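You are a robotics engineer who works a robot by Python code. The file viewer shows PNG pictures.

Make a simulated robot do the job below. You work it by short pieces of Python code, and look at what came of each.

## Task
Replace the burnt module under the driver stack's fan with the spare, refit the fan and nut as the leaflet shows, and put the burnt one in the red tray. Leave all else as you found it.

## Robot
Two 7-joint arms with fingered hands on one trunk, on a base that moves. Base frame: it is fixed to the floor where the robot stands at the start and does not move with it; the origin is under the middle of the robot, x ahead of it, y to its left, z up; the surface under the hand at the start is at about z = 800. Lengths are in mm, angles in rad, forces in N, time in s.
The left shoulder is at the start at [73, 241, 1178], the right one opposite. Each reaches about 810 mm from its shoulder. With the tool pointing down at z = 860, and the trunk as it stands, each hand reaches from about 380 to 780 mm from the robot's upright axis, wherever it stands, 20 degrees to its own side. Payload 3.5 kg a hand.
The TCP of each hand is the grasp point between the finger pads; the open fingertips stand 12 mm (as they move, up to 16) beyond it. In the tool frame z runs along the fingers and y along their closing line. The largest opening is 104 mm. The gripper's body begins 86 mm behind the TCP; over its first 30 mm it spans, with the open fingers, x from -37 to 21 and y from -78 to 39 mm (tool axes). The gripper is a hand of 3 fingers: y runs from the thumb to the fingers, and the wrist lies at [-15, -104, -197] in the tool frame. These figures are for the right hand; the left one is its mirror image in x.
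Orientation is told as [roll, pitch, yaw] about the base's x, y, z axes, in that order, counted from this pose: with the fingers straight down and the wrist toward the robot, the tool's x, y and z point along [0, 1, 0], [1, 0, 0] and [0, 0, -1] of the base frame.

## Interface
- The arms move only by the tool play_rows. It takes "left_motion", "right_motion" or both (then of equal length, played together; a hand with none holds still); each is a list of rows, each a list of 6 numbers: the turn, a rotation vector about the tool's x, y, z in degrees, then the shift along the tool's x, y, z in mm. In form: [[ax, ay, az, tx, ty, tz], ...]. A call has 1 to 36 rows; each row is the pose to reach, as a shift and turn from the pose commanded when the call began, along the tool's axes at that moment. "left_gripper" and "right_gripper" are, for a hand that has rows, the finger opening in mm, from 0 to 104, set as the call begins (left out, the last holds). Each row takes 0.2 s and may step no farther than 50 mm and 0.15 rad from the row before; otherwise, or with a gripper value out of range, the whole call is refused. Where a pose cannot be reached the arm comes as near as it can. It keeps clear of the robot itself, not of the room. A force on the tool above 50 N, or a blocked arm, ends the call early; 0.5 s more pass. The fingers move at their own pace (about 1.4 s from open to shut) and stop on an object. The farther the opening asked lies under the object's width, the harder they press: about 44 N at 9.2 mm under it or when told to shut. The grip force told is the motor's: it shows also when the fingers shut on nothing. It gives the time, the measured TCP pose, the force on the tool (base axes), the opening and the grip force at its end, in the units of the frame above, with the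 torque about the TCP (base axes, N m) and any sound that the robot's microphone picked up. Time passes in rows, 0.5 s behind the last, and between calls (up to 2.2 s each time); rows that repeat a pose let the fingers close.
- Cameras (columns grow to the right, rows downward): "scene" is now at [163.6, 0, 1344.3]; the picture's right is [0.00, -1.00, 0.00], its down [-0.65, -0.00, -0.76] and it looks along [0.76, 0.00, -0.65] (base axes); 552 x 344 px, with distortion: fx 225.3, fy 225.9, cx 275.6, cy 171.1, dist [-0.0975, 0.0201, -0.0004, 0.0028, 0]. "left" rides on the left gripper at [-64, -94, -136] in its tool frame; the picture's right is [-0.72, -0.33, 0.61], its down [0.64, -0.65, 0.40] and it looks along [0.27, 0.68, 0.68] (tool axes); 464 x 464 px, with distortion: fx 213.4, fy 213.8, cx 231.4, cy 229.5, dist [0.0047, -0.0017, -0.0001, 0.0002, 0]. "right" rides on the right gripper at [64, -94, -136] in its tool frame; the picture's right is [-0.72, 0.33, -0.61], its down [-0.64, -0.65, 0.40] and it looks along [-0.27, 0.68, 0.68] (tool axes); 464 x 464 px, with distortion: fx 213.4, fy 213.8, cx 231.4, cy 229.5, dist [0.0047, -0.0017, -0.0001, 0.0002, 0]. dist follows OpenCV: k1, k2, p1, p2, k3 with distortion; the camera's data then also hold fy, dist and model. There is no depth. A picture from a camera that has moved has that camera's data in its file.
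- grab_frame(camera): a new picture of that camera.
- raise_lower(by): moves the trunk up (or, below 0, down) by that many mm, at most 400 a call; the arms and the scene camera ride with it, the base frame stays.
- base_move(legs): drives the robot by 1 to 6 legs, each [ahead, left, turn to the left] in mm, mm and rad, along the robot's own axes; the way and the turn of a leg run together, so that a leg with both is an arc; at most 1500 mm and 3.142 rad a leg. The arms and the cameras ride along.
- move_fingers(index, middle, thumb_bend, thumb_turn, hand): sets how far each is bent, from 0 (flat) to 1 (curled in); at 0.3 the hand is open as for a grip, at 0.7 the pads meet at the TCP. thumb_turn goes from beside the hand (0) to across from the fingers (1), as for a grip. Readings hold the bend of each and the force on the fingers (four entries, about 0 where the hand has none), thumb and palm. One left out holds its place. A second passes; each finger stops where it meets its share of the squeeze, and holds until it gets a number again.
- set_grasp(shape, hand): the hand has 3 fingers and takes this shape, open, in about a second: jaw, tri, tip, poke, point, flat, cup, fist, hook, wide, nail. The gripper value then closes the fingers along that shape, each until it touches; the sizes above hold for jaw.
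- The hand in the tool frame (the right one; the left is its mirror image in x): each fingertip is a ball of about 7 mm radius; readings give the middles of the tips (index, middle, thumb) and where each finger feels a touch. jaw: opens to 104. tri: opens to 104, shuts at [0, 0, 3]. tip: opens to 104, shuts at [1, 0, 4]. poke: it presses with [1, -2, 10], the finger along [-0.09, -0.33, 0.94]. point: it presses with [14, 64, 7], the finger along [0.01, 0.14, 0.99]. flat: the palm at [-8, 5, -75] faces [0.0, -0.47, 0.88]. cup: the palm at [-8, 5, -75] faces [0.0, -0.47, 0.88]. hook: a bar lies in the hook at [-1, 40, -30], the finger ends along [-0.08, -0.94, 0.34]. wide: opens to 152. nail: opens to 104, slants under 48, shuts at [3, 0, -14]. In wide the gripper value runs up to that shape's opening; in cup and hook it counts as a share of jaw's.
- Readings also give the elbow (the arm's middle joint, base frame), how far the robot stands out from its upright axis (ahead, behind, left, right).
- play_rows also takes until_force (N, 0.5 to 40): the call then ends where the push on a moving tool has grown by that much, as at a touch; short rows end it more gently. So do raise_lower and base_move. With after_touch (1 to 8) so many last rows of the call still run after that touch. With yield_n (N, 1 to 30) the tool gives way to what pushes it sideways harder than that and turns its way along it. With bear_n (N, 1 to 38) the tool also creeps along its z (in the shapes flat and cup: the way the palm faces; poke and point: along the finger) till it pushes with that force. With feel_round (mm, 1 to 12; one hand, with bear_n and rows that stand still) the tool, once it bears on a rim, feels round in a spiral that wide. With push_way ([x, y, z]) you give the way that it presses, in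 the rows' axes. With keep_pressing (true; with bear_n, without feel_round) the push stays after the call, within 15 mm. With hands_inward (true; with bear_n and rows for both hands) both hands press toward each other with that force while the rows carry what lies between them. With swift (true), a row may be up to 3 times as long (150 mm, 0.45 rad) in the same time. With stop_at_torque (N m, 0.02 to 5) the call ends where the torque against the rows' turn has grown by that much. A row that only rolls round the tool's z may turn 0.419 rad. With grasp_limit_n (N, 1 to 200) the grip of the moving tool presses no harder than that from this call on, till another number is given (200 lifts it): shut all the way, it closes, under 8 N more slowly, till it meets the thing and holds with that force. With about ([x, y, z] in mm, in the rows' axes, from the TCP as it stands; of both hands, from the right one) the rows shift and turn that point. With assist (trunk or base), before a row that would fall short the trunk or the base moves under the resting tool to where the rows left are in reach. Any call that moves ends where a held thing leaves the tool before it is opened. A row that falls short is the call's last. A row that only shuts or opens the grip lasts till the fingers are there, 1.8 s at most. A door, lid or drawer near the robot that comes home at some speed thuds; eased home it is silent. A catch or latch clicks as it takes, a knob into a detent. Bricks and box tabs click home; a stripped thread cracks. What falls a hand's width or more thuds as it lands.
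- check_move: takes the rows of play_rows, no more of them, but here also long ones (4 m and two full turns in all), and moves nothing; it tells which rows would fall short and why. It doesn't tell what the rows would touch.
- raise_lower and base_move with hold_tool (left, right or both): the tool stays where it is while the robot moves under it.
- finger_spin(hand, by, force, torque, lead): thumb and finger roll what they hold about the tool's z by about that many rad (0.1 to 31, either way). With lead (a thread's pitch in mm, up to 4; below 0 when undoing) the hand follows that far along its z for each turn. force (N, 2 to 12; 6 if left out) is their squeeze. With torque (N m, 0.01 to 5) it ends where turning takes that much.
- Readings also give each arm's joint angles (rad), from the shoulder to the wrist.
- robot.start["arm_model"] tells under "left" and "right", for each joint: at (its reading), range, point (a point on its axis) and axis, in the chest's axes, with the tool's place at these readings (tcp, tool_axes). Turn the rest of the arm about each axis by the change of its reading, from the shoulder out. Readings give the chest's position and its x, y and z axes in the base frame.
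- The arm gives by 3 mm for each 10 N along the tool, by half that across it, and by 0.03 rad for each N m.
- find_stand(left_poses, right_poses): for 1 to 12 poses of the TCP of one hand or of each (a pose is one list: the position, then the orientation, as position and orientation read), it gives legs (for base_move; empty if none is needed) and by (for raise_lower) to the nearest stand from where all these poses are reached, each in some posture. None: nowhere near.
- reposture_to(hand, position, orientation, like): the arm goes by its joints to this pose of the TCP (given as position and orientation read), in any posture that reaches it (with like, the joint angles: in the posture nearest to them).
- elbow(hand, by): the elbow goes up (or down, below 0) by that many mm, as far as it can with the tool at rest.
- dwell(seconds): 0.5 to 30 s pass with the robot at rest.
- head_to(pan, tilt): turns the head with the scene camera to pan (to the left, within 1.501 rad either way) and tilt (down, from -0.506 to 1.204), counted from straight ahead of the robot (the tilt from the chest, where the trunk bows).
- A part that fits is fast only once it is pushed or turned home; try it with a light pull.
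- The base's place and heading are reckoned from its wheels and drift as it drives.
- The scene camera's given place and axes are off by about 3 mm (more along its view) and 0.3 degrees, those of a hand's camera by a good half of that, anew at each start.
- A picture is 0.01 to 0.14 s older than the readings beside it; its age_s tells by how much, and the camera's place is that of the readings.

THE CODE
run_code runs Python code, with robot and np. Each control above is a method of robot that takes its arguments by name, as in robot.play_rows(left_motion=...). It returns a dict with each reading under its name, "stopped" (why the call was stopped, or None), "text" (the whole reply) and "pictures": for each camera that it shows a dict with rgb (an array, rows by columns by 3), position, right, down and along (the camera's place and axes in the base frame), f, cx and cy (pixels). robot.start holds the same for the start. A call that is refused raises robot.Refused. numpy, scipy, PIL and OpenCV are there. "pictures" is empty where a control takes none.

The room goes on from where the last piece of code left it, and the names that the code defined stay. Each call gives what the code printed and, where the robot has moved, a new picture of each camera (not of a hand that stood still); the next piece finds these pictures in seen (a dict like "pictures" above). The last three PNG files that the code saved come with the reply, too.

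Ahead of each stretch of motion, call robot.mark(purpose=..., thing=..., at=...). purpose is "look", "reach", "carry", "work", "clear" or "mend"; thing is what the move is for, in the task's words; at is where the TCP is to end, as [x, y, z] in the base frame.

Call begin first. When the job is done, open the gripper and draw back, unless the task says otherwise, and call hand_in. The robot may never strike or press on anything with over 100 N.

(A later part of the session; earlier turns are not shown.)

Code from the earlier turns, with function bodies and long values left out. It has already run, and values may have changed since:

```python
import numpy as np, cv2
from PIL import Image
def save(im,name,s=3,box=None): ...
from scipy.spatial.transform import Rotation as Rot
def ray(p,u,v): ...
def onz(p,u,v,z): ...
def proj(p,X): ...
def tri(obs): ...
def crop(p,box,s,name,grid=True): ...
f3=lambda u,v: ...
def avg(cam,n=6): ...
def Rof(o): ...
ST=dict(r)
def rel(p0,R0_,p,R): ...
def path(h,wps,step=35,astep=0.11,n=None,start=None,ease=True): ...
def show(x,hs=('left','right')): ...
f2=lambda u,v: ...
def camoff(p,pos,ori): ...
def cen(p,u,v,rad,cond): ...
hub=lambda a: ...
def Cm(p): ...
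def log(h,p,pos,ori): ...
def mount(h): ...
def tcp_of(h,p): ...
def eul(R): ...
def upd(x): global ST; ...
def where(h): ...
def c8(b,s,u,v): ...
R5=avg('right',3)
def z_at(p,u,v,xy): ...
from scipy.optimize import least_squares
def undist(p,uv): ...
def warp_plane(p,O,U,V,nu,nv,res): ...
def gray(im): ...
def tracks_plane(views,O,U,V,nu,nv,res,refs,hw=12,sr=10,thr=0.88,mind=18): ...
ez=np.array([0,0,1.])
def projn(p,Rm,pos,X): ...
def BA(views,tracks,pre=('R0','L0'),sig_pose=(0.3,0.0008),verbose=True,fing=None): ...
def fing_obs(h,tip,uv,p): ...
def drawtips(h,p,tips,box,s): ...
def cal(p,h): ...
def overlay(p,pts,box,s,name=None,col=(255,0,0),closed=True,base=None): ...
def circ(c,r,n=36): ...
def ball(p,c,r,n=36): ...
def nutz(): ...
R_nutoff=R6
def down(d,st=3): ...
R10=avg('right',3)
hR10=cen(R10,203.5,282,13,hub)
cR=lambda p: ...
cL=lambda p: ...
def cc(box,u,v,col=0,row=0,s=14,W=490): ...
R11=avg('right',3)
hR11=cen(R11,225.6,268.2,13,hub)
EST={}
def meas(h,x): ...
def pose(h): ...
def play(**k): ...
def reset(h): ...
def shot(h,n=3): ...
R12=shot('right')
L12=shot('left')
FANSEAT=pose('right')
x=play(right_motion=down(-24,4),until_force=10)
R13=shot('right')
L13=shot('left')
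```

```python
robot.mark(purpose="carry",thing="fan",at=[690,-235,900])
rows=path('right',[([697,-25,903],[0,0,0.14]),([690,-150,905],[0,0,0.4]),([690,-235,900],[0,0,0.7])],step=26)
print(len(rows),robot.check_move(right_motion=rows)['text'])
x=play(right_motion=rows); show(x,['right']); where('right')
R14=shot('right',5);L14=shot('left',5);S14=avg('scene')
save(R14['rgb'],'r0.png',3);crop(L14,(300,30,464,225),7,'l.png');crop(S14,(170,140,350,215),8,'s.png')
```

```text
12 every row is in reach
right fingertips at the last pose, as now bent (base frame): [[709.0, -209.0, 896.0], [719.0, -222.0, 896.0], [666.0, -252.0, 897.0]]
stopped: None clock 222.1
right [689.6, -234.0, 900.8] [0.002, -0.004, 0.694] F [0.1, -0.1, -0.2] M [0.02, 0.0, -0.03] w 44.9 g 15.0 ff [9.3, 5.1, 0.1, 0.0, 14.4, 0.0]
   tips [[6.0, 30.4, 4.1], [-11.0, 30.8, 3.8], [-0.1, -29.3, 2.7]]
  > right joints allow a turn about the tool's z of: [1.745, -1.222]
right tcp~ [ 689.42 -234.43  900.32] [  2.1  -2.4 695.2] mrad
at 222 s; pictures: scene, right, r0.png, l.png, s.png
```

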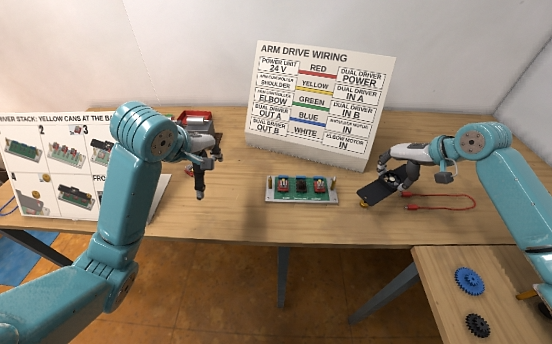

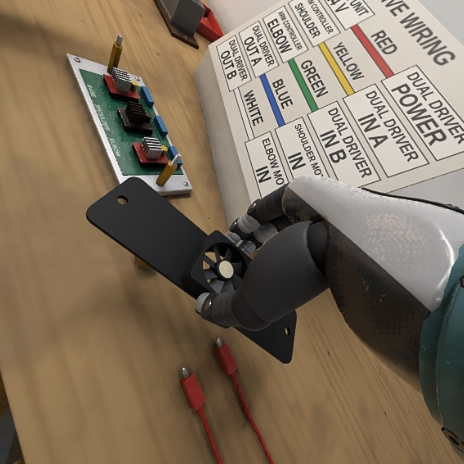

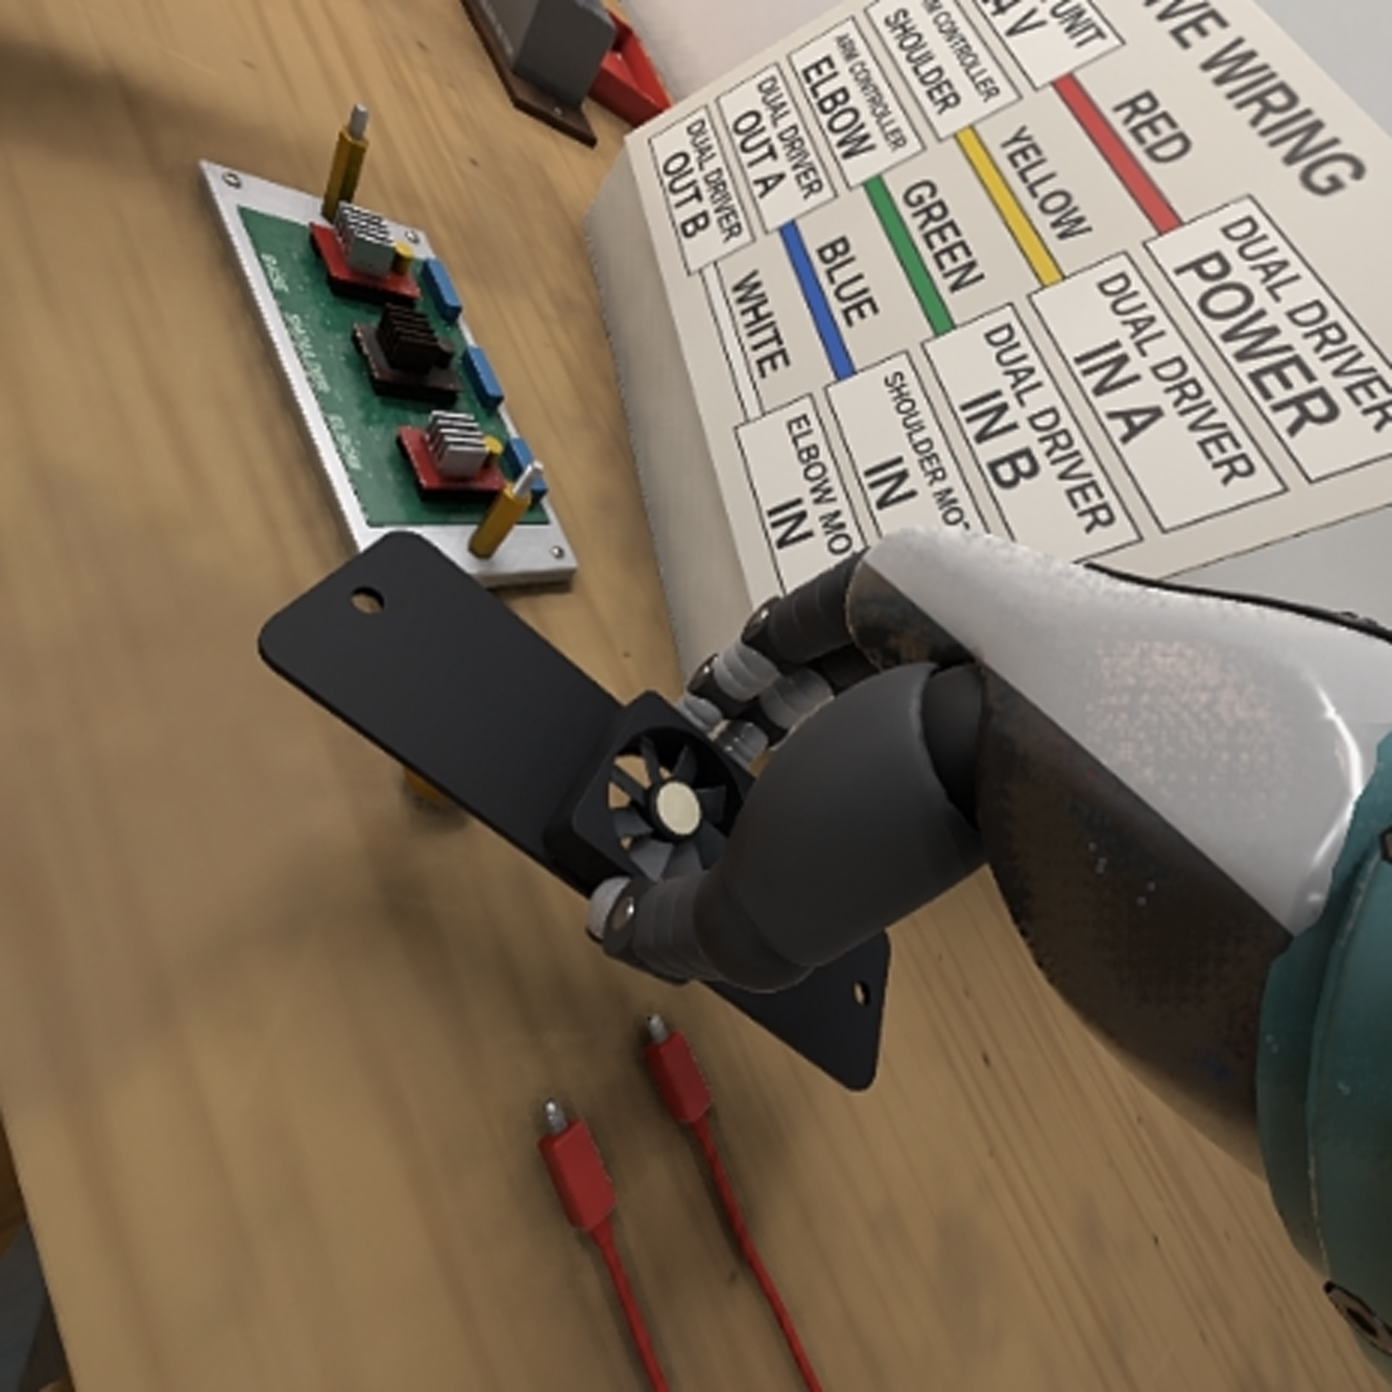

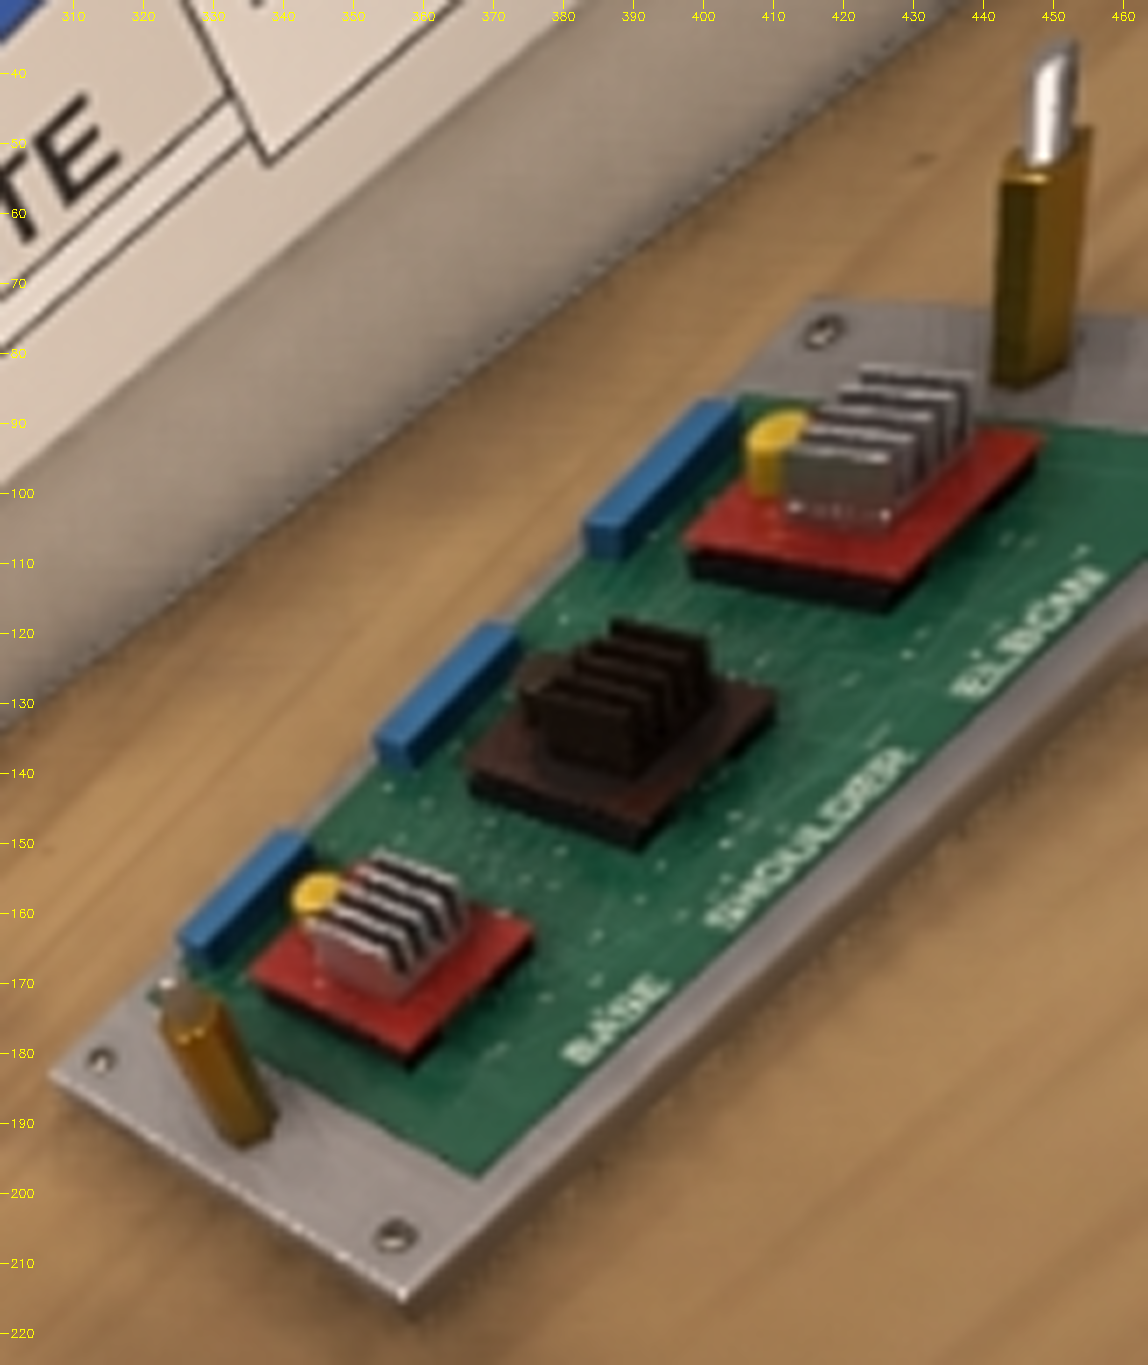

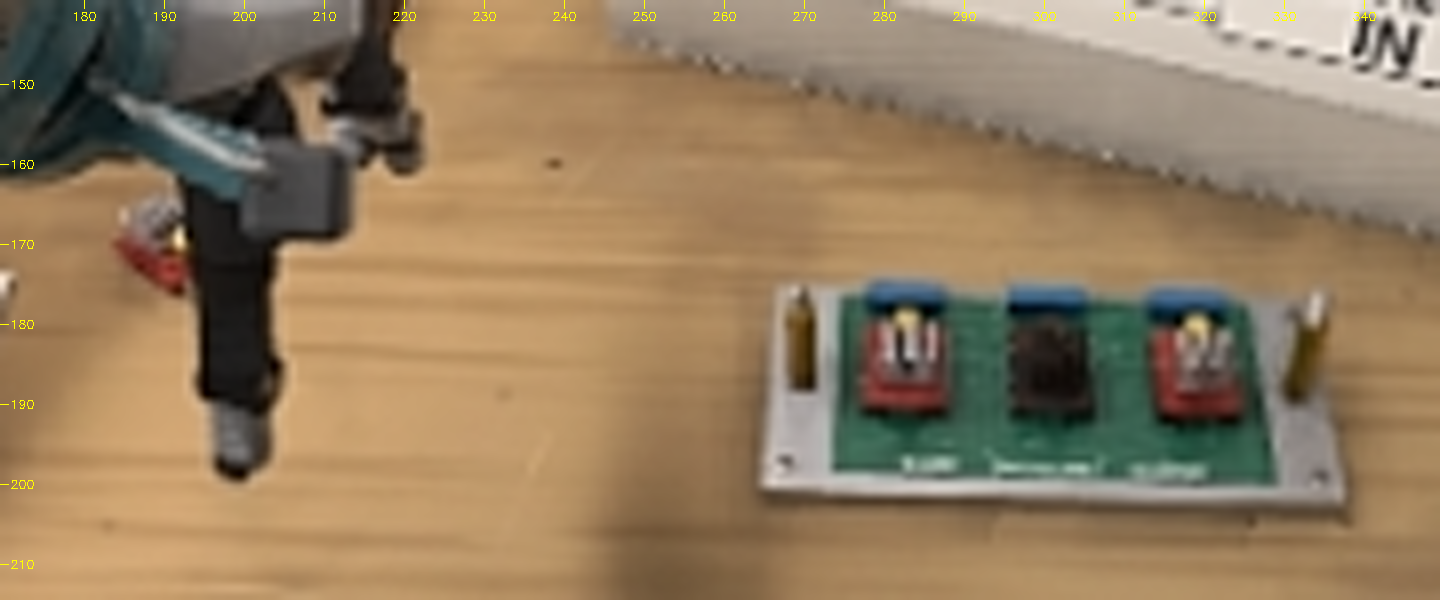

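```python
crop(R14,(95,55,185,175),11,'r0.png')
crop(L14,(375,70,455,125),16,'l.png')
g=dict(R14); g['rgb']=(255*(R14['rgb']/255.)**0.55).astype(np.uint8); 
a=overlay(g,[],(110,95,160,140),14)
g=dict(L14); g['rgb']=(255*(L14['rgb']/255.)**0.55).astype(np.uint8); 
b=overlay(g,[],(362,112,415,157),14)
Image.fromarray(np.hstack([a,b])).save('t.png')
```

```text
at 222 s; pictures: r0.png, l.png, t.png
```

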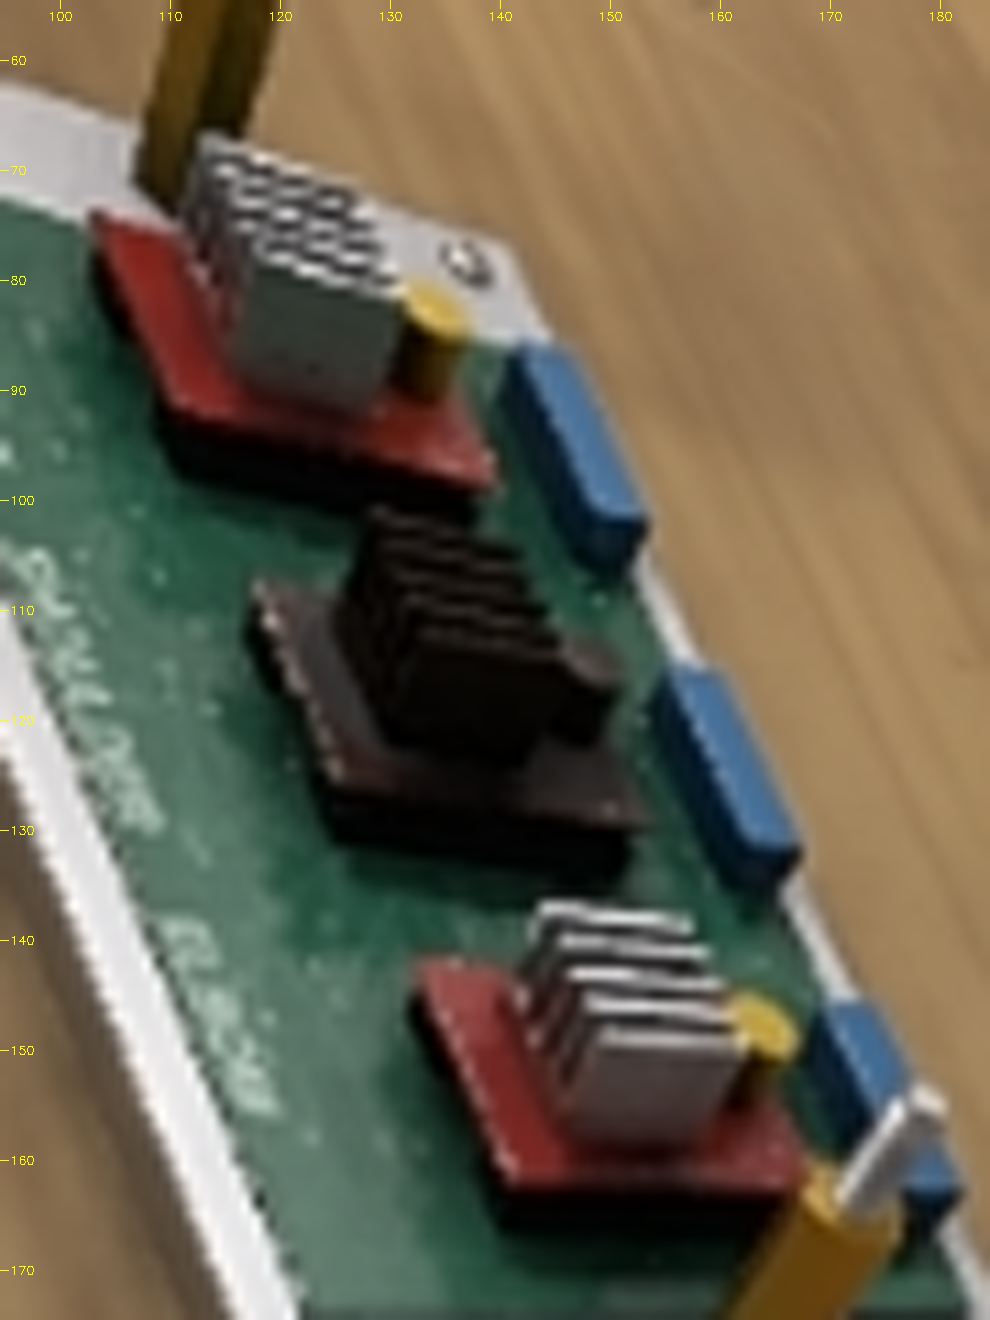

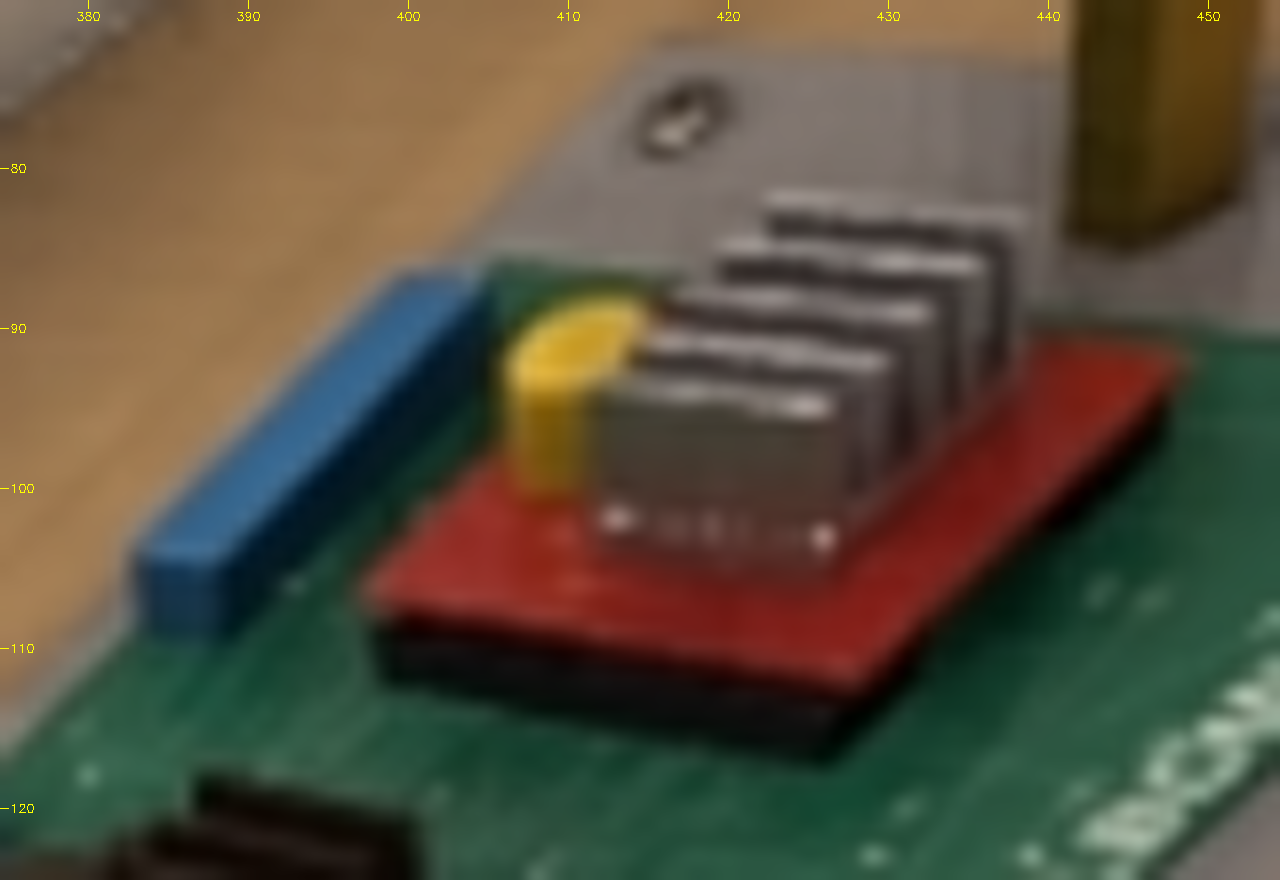

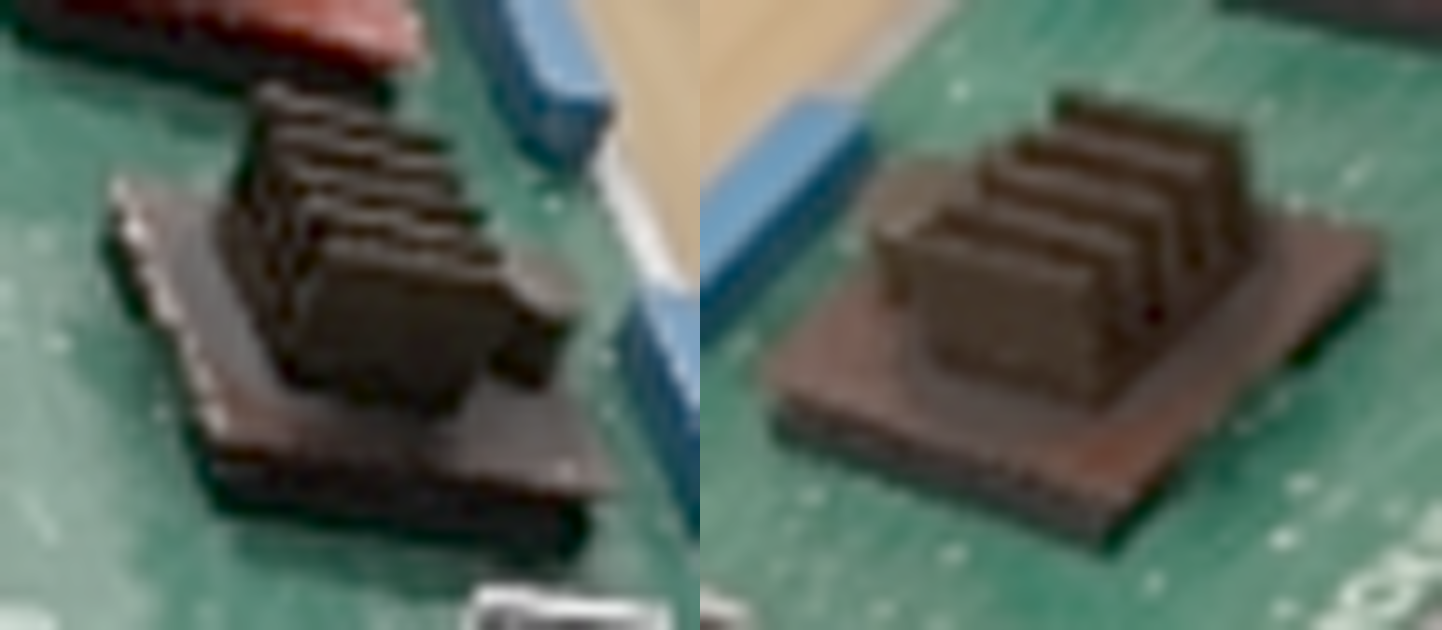

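```python
SC=np.array([700.1,-1.0,0]); YAW=0.117
ex=np.array([np.cos(YAW),np.sin(YAW),0]);ey=np.array([-np.sin(YAW),np.cos(YAW),0])
def st(X): d=np.array(X)-SC; return np.array([d@ex,d@ey,d[2]])
r_=lambda u,v:(R14,*c8((95,55),11,u,v)); l_=lambda u,v:(L14,*c8((375,70),16,u,v)); l7=lambda u,v:(L14,*c8((300,30),7,u,v))
rb=lambda u,v:(R14,*c8((110,95),14,u,v)); lb=lambda u,v:(L14,*c8((362,112),14,u-700,v))
for n,o in {'E pcb FL':[r_(415,958),l_(868,680)],'E pcb FR':[r_(512,1180),l_(1195,352)],'E hs FLtop':[r_(540,900),l_(835,412)],'E hs BLtop':[r_(692,915),l_(598,388)],'E hs FRtop':[r_(597,1045),l_(1028,208)],'E hs BRtop':[r_(745,1050),l_(768,192)],
  'E can':[r_(762,1028),l_(585,340)],'B can':[r_(434,310),l7(318,893)],'B pcb FL':[r_(90,208),l7(408,1048)],'B pcb FR':[r_(175,410),l7(535,928)],
  'M pcb FL':[rb(108,172),lb(1122,500)],'M pcb FR':[rb(218,435),lb(1388,232)],'M hs FLtop':[rb(255,82),lb(1098,270)],'M hs FRtop':[rb(330,250),lb(1245,128)],'M hs BRtop':[rb(515,282),lb(1058,88)],
  'pin':[(R14,*f3(360,106)),l7(166,984)],'stud':[r_(922,1105),l7(1058,55)]}.items():
    X,e=tri(o); print(n,X,st(X),e)
for n,o,z in [('M BL',lb(755,370),823.5),('M BR',rb(618,485),823.5),('E BL',l_(360,595),823.5),('B BR',r_(497,470),823.5),('B BL',l7(247,970),823.5)]:
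    print(n,st(onz(*o,z)))
```

```text
E pcb FL [685.38 -43.13 822.91] [-19.54 -40.12 822.91] [0.0, 0.0]
E pcb FR [689.32 -72.42 822.95] [-19.04 -69.67 822.95] [0.3, 0.3]
E hs FLtop [692.76 -48.05 840.37] [-12.78 -45.87 840.37] [0.3, 0.3]
E hs BLtop [710.28 -45.86 840.5 ] [  4.88 -45.74 840.5 ] [0.3, 0.3]
E hs FRtop [695.45 -65.92 839.61] [-12.2  -63.93 839.61] [1.0, 1.0]
E hs BRtop [713.13 -63.24 839.97] [  5.68 -63.33 839.97] [0.8, 0.8]
E can [719.91 -54.15 834.06] [ 13.47 -55.1  834.06] [0.3, 0.3]
B can [707.35  53.59 833.51] [ 13.57  53.37 833.51] [0.4, 0.4]
B pcb FL [673.08  64.41 822.79] [-19.2   68.12 822.79] [0.5, 0.5]
B pcb FR [676.69  35.06 822.13] [-19.04  38.55 822.13] [0.5, 0.5]
M pcb FL [679.56  10.82 822.35] [-19.02  14.13 822.35] [0.2, 0.2]
M pcb FR [683.11 -18.42 822.69] [-18.91 -15.32 822.69] [0.7, 0.7]
M hs FLtop [686.19   4.57 841.22] [-13.17   7.16 841.22] [0.6, 0.6]
M hs FRtop [689.21 -11.71 839.64] [-12.07  -9.37 839.64] [0.4, 0.4]
M hs BRtop [706.25  -9.4  839.98] [  5.13  -9.06 839.98] [0.5, 0.5]
pin [689.51  91.24 862.82] [  0.25  92.85 862.82] [0.3, 0.3]
stud [711.25 -93.14 867.85] [  0.32 -92.82 867.85] [0.0, 0.0]
M BL [ 20.44  13.44 823.5 ]
M BR [ 19.09 -15.08 823.5 ]
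E BL [ 20.09 -39.53 823.5 ]
B BR [ 19.84  40.38 823.5 ]
B BL [ 20.95  68.4  823.5 ]
at 222 s; pictures: none, as the robot has not moved
```

```python
def rect(p,c,z,half=40,res=0.2,yaw=0.0,gam=1.0):
    """top view: up = +x(yaw), left = +y"""
    e1=np.array([np.cos(yaw),np.sin(yaw),0]);e2=np.array([-np.sin(yaw),np.cos(yaw),0]);n=int(2*half/res)
    im=warp_plane(p,np.array([c[0],c[1],z])+half*e1+half*e2,-e2,-e1,n,n,res)[0]
    if gam!=1: im=(255*(im/255.)**gam).astype(np.uint8)
    im=im.copy()
    for k in range(-int(half//10)*10,int(half)+1,10):
        q=int((half-k)/res); cv2.line(im,(q,0),(q,8),(255,255,0),1); cv2.line(im,(0,q),(8,q),(255,255,0),1)
        cv2.putText(im,str(k),(q-8,20),0,0.35,(255,255,0),1);cv2.putText(im,str(k),(10,q+4),0,0.35,(255,255,0),1)
    return im
Image.fromarray(np.hstack([rect(cR(R5),(720,345),815,50),rect(cR(R_nutoff),(720,345),815,50),rect(S14,(720,345),815,50)])).save('t.png')
crop(R_nutoff,(215,80,260,125),18,'r0.png')
```

```text
at 222 s; pictures: t.png, r0.png
```

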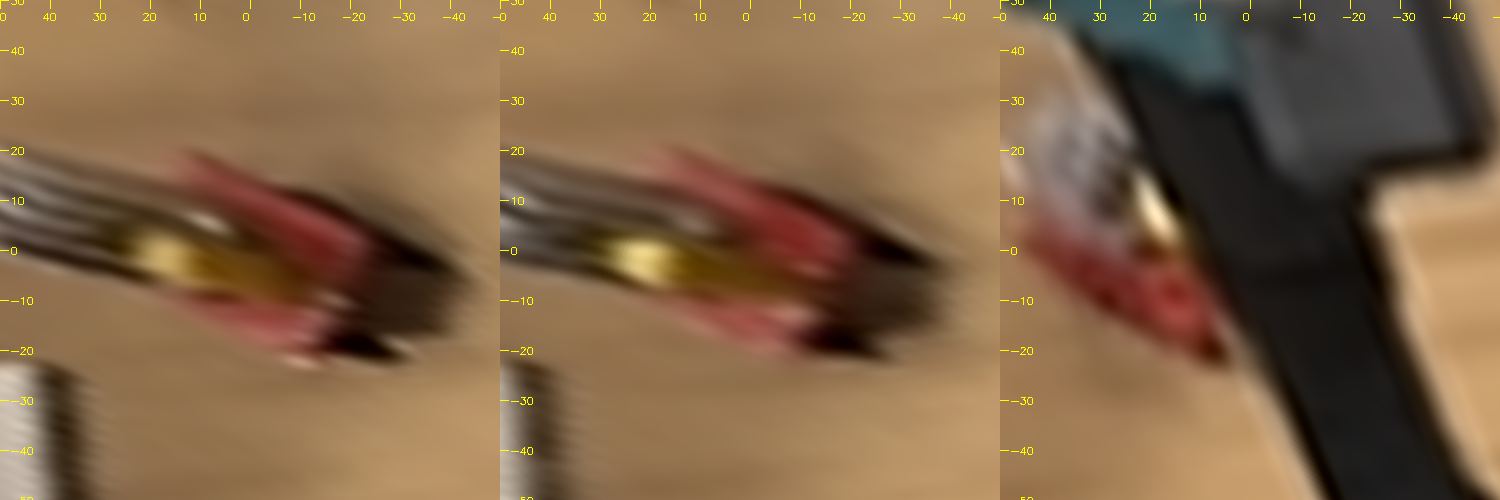

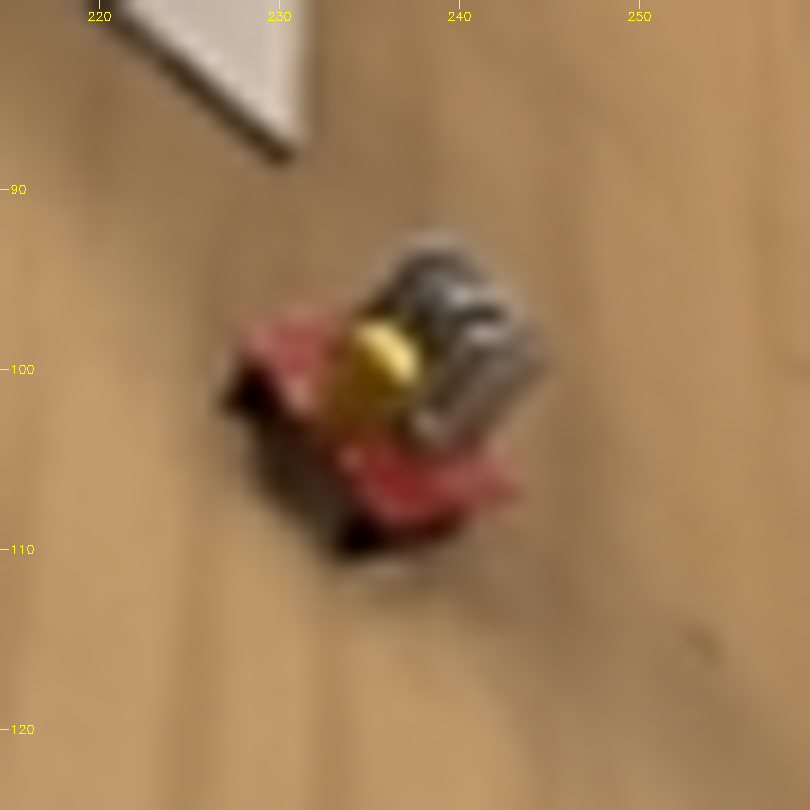

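```python
AM=robot.start['arm_model']
def fk(h,q,chest=None,full=False):
    m=AM[h]; Tm=np.eye(4); pts=[]
    for i in range(7):
        a=np.array(m['axis'][i]);a=a/np.linalg.norm(a);pt=np.array(m['point'][i]);Rr=Rot.from_rotvec(a*(q[i]-m['at'][i])).as_matrix()
        pts.append(Tm[:3,:3]@pt+Tm[:3,3]); D=np.eye(4);D[:3,:3]=Rr;D[:3,3]=pt-Rr@pt;Tm=Tm@D
    p=Tm[:3,:3]@np.array(m['tcp'])+Tm[:3,3];R=Tm[:3,:3]@np.array(m['tool_axes']).T
    cp,cR_=chest if chest else (np.array(ST['chest position']),np.array(ST['chest axes']).T)
    if full: return cp+cR_@p,cR_@R,[cp+cR_@a for a in pts]
    return cp+cR_@p,cR_@R
print(fk('left',ST['left_joint angles'])[0],fk('right',ST['right_joint angles'])[0])
def ik(h,p,o,chest=None,q0=None,tries=8,seed=0):
    rg=np.array(AM[h]['range']);Rt=Rof(o);rng=np.random.default_rng(seed);out=[]
    def res(q):
        a,R=fk(h,q,chest); mg=np.minimum(q-rg[:,0],rg[:,1]-q)
        return np.concatenate([a-p,200*Rot.from_matrix(Rt.T@R).as_rotvec(),1.0*np.maximum(0,0.5-mg)])
    for t in range(tries):
        s=np.clip(np.array(q0 if q0 is not None else ST[h+'_joint angles'])+(rng.normal(0,0.7,7) if t else 0),rg[:,0]+.01,rg[:,1]-.01)
        r=least_squares(res,s,bounds=(rg[:,0],rg[:,1]),max_nfev=60)
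        out.append((round(float(np.linalg.norm(r.fun[:6])),1),round(float(np.minimum(r.x-rg[:,0],rg[:,1]-r.x).min()),2),r.x))
    out.sort(key=lambda a:(a[0]>0.5,a[0] if a[0]>0.5 else -a[1])); return out[0]
def chest_at(dx,dy,th,dz=0):
    Rz=Rot.from_rotvec([0,0,th]).as_matrix(); b=np.array([100.,0,0]); return (b+[dx,dy,dz]+Rz@(np.array(ST['chest position'])-b),Rz@np.array(ST['chest axes']).T)
for dx,dy,th in [(0,0,0),(100,0,0),(140,0,0),(140,-30,0),(180,0,0),(140,0,-0.2),(180,0,0.2)]:
    c=chest_at(dx,dy,th)
    print((dx,dy,th),'ins+97',ik('left',np.array([698,-1,836]),[0,0,1.688],c,tries=4),'| pick',ik('left',np.array([715,358,830]),[0,0,-0.49],c,tries=1)[:2],'| fan',ik('right',np.array([700,-1,880]),[0,0,0.12],c,tries=1)[:2])
print('ins-83',ik('left',np.array([698,-1,836]),[0,0,-1.454],tries=3))
print(robot.find_stand(left_poses=[[698,-1,836,0,0,1.688],[698,-1,870,0,0,1.688],[715,358,830,0,0,-0.49]])['text'])
```

```text
[589.64 213.24 955.03] [ 690.96 -233.69  901.66]
(0, 0, 0) ins+97 (40.4, 0.0, array([ 1.45, -0.4 , -1.57,  0.34,  0.96, -1.72,  2.43])) | pick (0.0, 0.7) | fan (0.0, 0.53)
(100, 0, 0) ins+97 (0.0, 0.07, array([ 1.49, -0.33, -1.81,  0.71,  1.31, -1.9 ,  2.75])) | pick (0.0, 0.5) | fan (0.0, 0.47)
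(140, 0, 0) ins+97 (71.2, 0.0, array([ 0.56, -0.4 , -0.58,  1.34, -0.66, -2.01,  2.05])) | pick (0.0, 0.5) | fan (0.0, 0.4)
(140, -30, 0) ins+97 (64.0, 0.0, array([ 0.48, -0.4 , -0.51,  1.45, -0.8 , -2.01,  1.91])) | pick (0.0, 0.5) | fan (0.0, 0.48)
(180, 0, 0) ins+97 (77.3, 0.0, array([ 0.32, -0.4 , -0.64,  1.6 , -0.85, -2.01,  1.96])) | pick (0.0, 0.5) | fan (0.0, 0.29)
(140, 0, -0.2) ins+97 (66.7, 0.0, array([ 0.4 , -0.4 , -0.36,  1.6 , -0.94, -2.01,  1.88])) | pick (0.0, 0.48) | fan (0.0, 0.48)
(180, 0, 0.2) ins+97 (9.8, 0.0, array([ 1.39, -0.4 , -1.71,  1.02,  1.18, -2.01,  2.93])) | pick (0.0, 0.56) | fan (0.0, 0.23)
ins-83 (0.0, 0.49, array([ 1.33,  0.09, -1.23,  0.73,  1.63, -1.08, -1.02]))
legs: [[75.0, -75.0, 0.0]]
by: -200.0
at 222 s; pictures: scene
```

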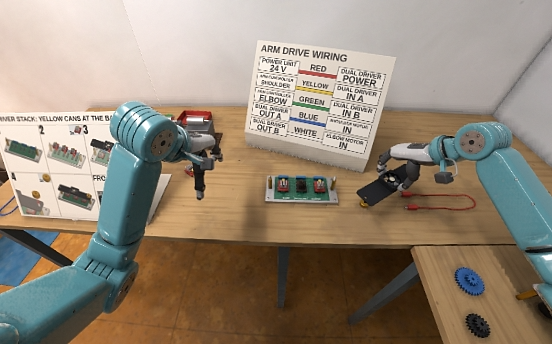

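```python
YI=YAW-np.pi/2
MOD=SC+ex*(-2.0)+ey*(-0.7)+[0,0,836]; print(MOD,YI)
rows=path('left',[([660,110,935],[0,0,-0.8]),([695,10,900],[0,0,-1.4]),(MOD+[0,0,32],[0,0,YI])],step=30)
print(len(rows),robot.check_move(left_motion=rows)['text'])
robot.mark(purpose="reach",thing="burnt module",at=MOD.tolist())
x=upd(robot.set_grasp(shape='tip',hand='left'))
x=play(left_motion=rows,left_gripper=34); show(x,['left']); where('left'); print(x['left_joint angles'],x['left_elbow'])
L15=shot('left',5);R15=shot('right',5);S15=avg('scene')
save(L15['rgb'],'l.png',3);crop(R15,(60,20,220,200),6,'r0.png');save(S15['rgb'],'s.png',3)
```

```text
[698.2   -1.93 836.  ] -1.4537963267948966
18 every row is in reach
left fingertips at the last pose, as now bent (base frame): [[701.0, -61.0, 864.0], [718.0, -60.0, 863.0], [693.0, 56.0, 866.0]]
stopped: None clock 227.1
left [699.6, -2.1, 866.6] [0.001, 0.001, -1.45] F [0.1, -0.4, 0.6] M [-0.06, -0.01, -0.02] w 32.6 g 0.0 ff [0.0, 0.1, 0.1, 0.0, 0.1, 0.0]
   tips [[1.3, 24.4, 4.1], [9.0, -4.2, -46.8], [-0.2, -25.0, 3.3]]
  > left joints allow a turn about the tool's z of: [0.175, -2.443]
left tcp~ [699.44  -1.15 867.11] [   -0.4     2.  -1451.3] mrad
[1.201, -0.016, -0.665, 0.801, 1.098, -1.353, -0.991] [448.8, 215.9, 1049.4]
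at 227 s; pictures: scene, left, l.png, r0.png, s.png
```

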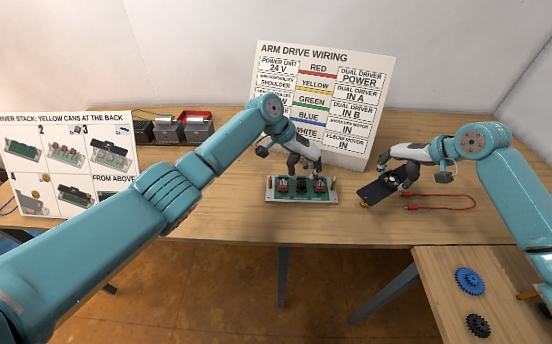

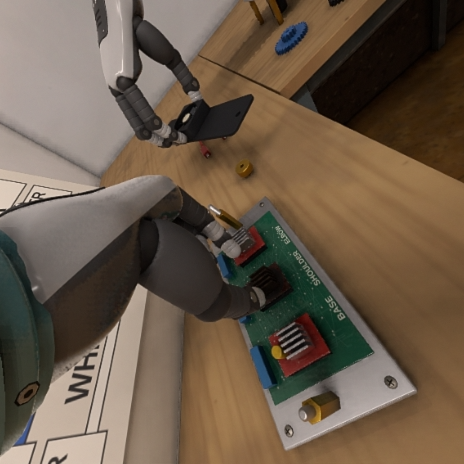

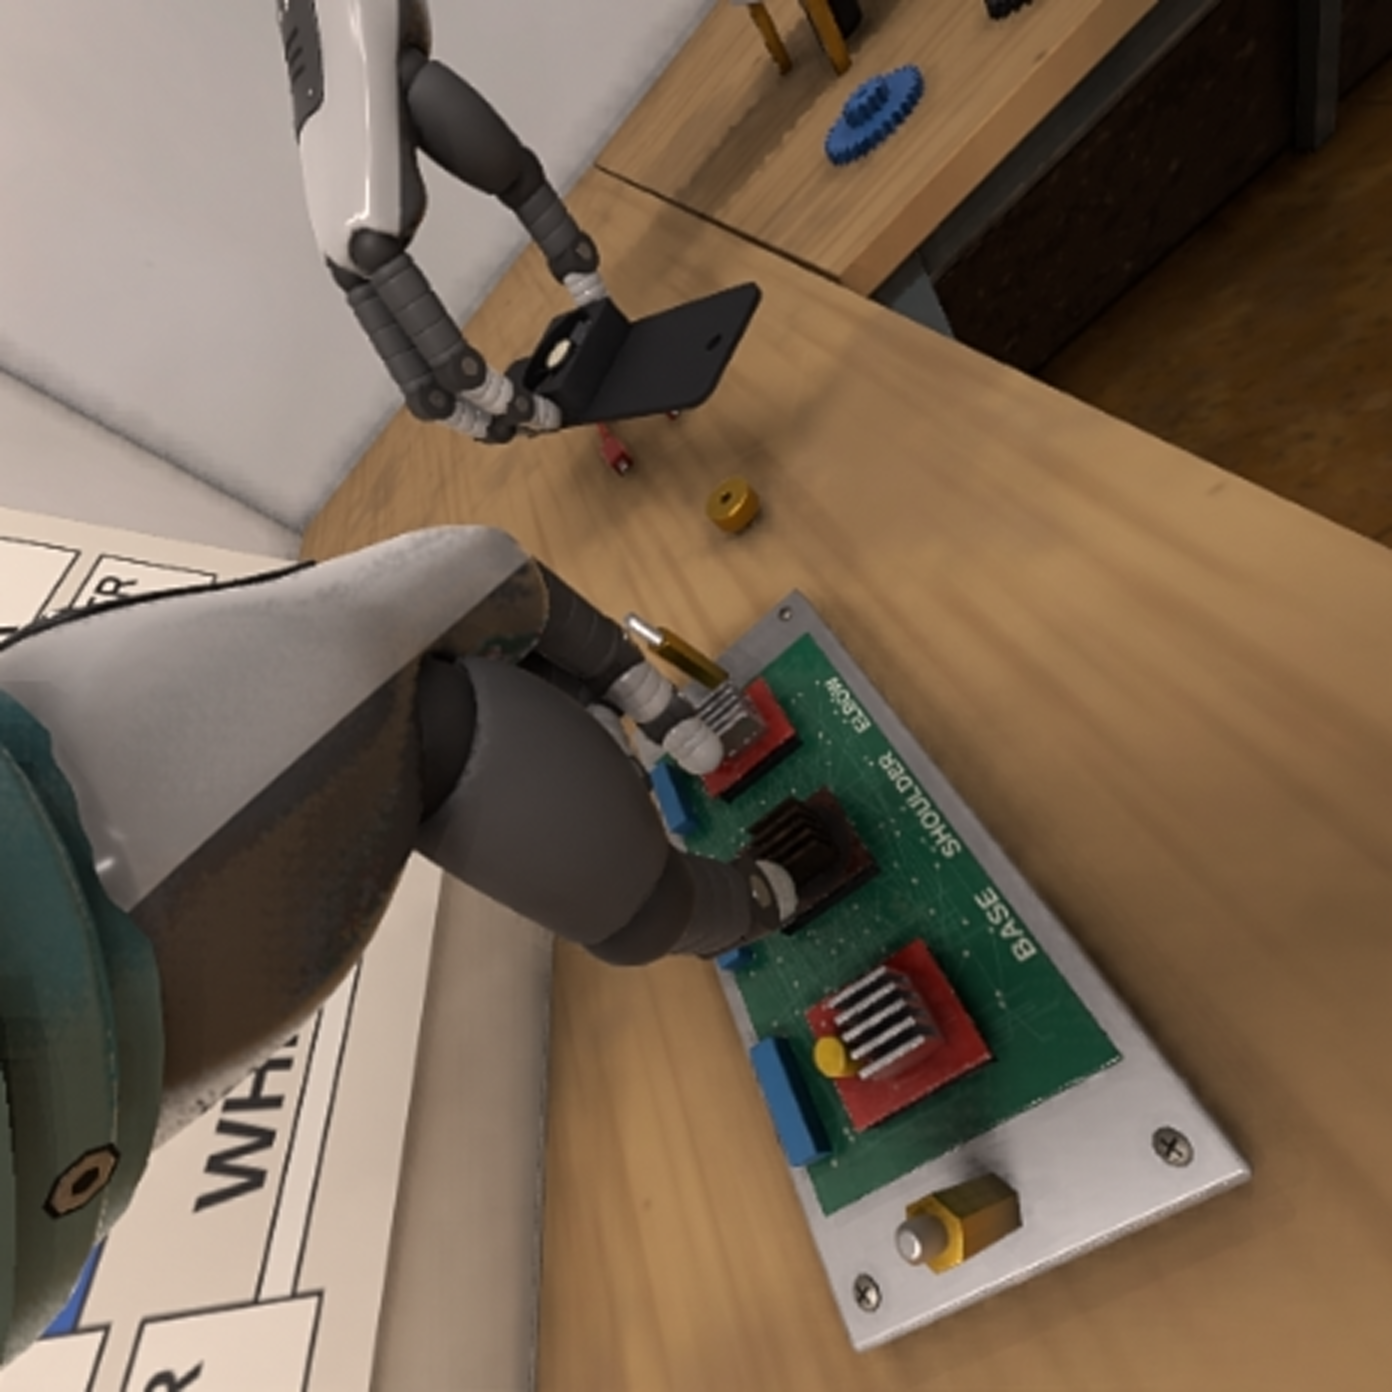

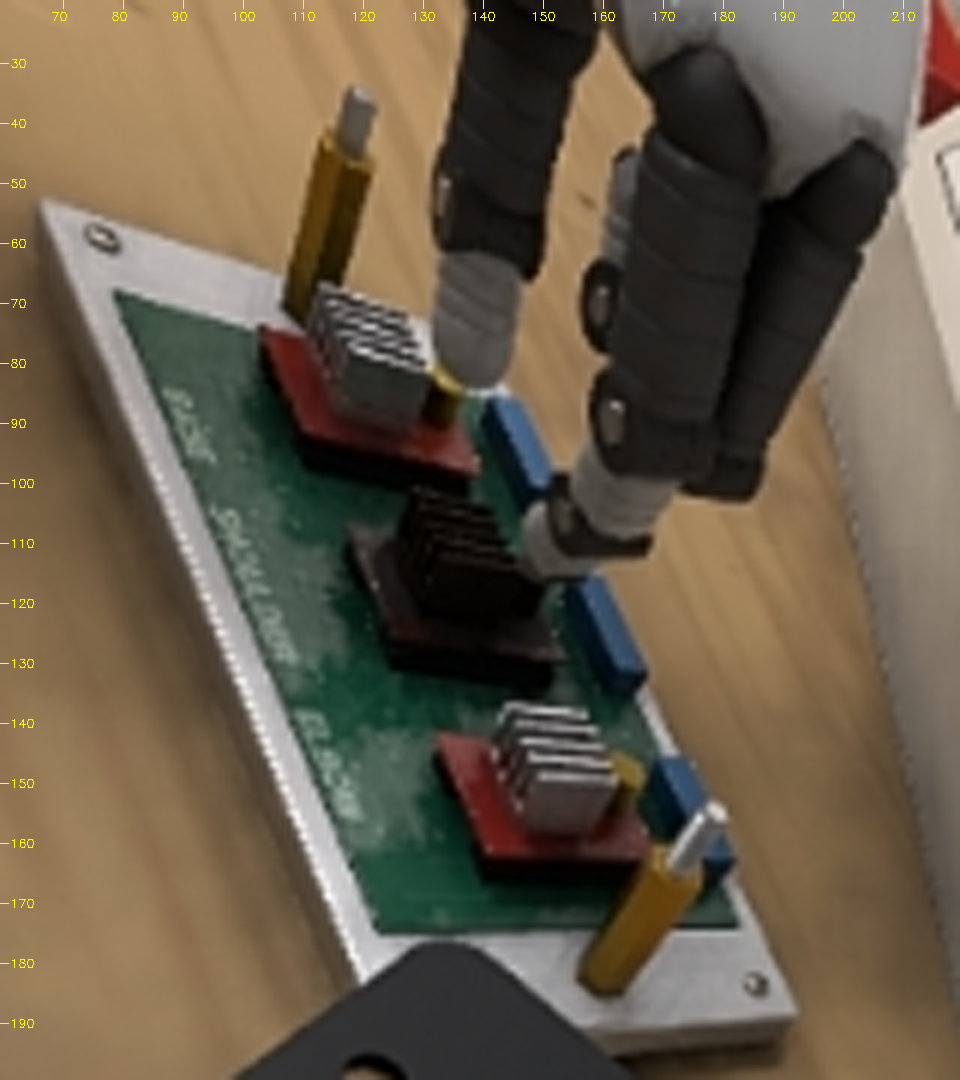

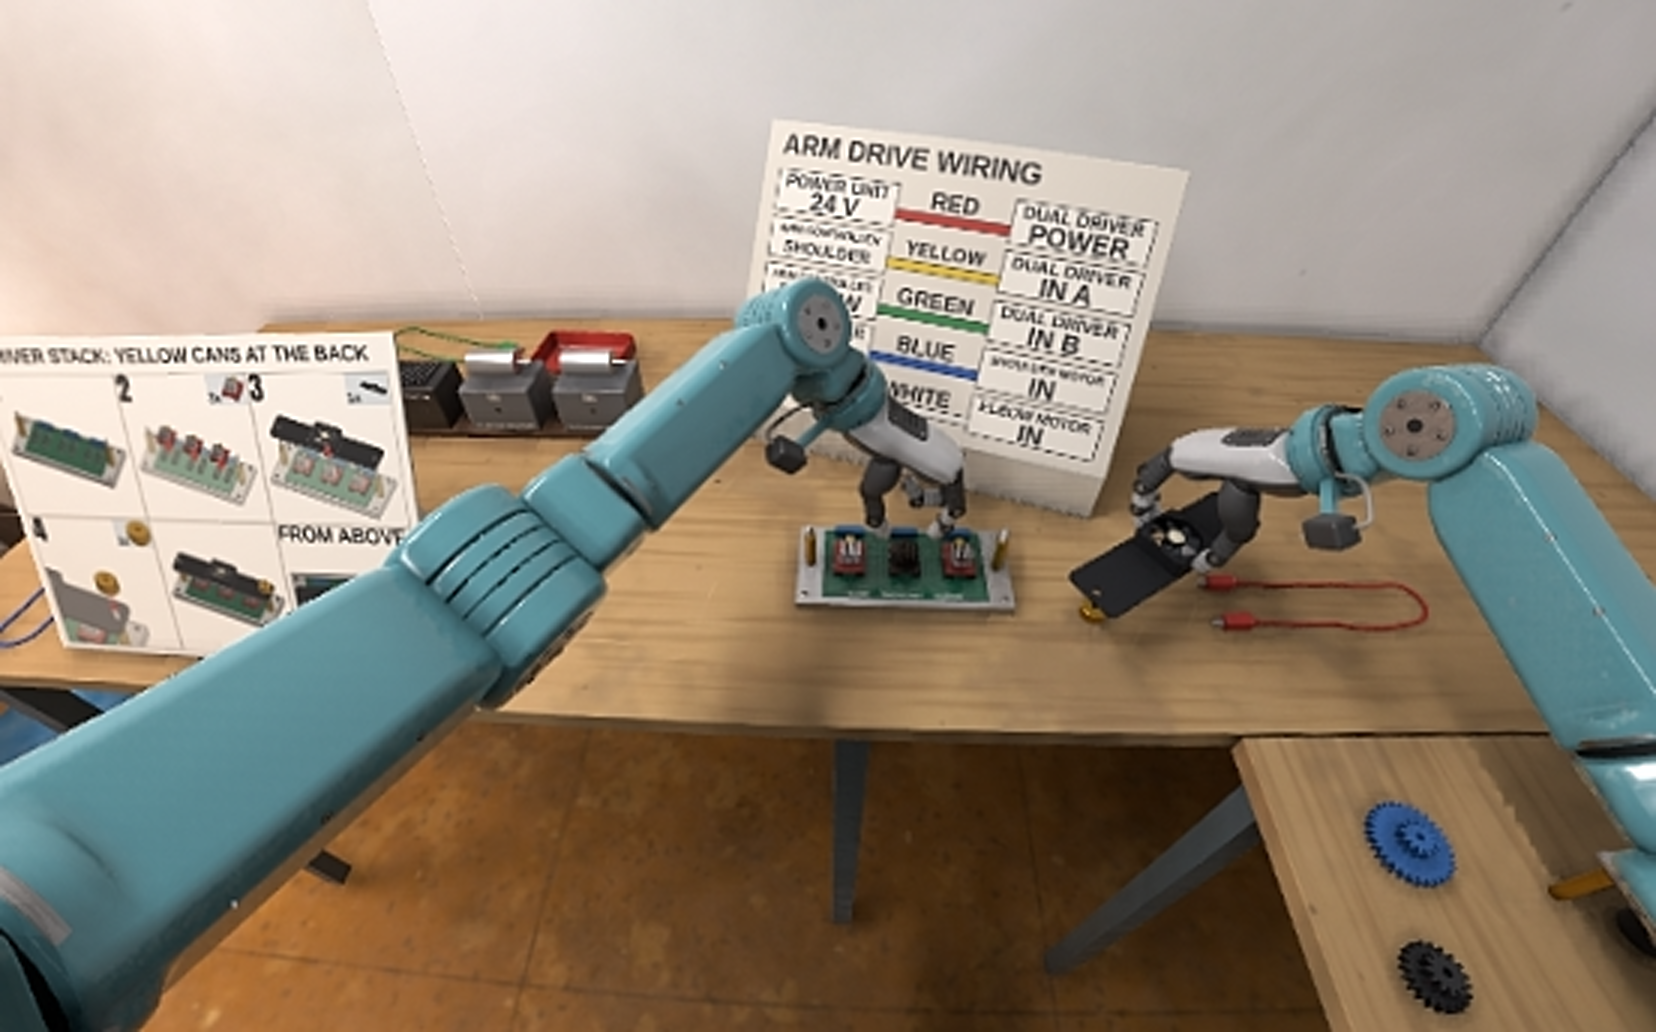

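```python
def modwire(c,R,sides=True):
    """c: centre of pcb top; R: module axes (x toward the can)"""
    W=[np.array([[-19.5,-14.75,0],[19.5,-14.75,0],[19.5,14.75,0],[-19.5,14.75,0]]),
       np.array([[-12.9,-9,17.5],[5.1,-9,17.5],[5.1,9,17.5],[-12.9,9,17.5]]), circ([13.2,0,11.2],4.6,20)]
    if sides: W+=[np.array([[a,b,0],[a,b,17.5]]) for a in(-12.9,5.1) for b in(-9,9)]
    return [np.array(c)+w@R.T for w in W]
RS=np.stack([ex,ey,ez],1)
def stackwire(which=(-1,0,1)):
    W=[]
    for k in which: W+=modwire(SC+ex*0.3+ey*(-0.7+54.1*k)+[0,0,822.7],RS,False)
    W+=[circ(SC+ey*92.2+[0,0,863],2.2),circ(SC-ey*92.2+[0,0,868.5],2.2)]
    return W
def gam(p,g=0.6): q=dict(p); q['rgb']=(255*(p['rgb']/255.)**g).astype(np.uint8); return q
P_,R=pose('left')
overlay(gam(L15),stackwire(),(200,195,350,435),6,'l.png',col=(0,255,255))
overlay(gam(R15),stackwire()+[ball(R15,P_+R@np.array(t),7) for t in (ST['left_fingertips'][0],ST['left_fingertips'][2])],(95,25,190,175),8,'r0.png',col=(0,255,255))
```

```text
at 227 s; pictures: l.png, r0.png
```

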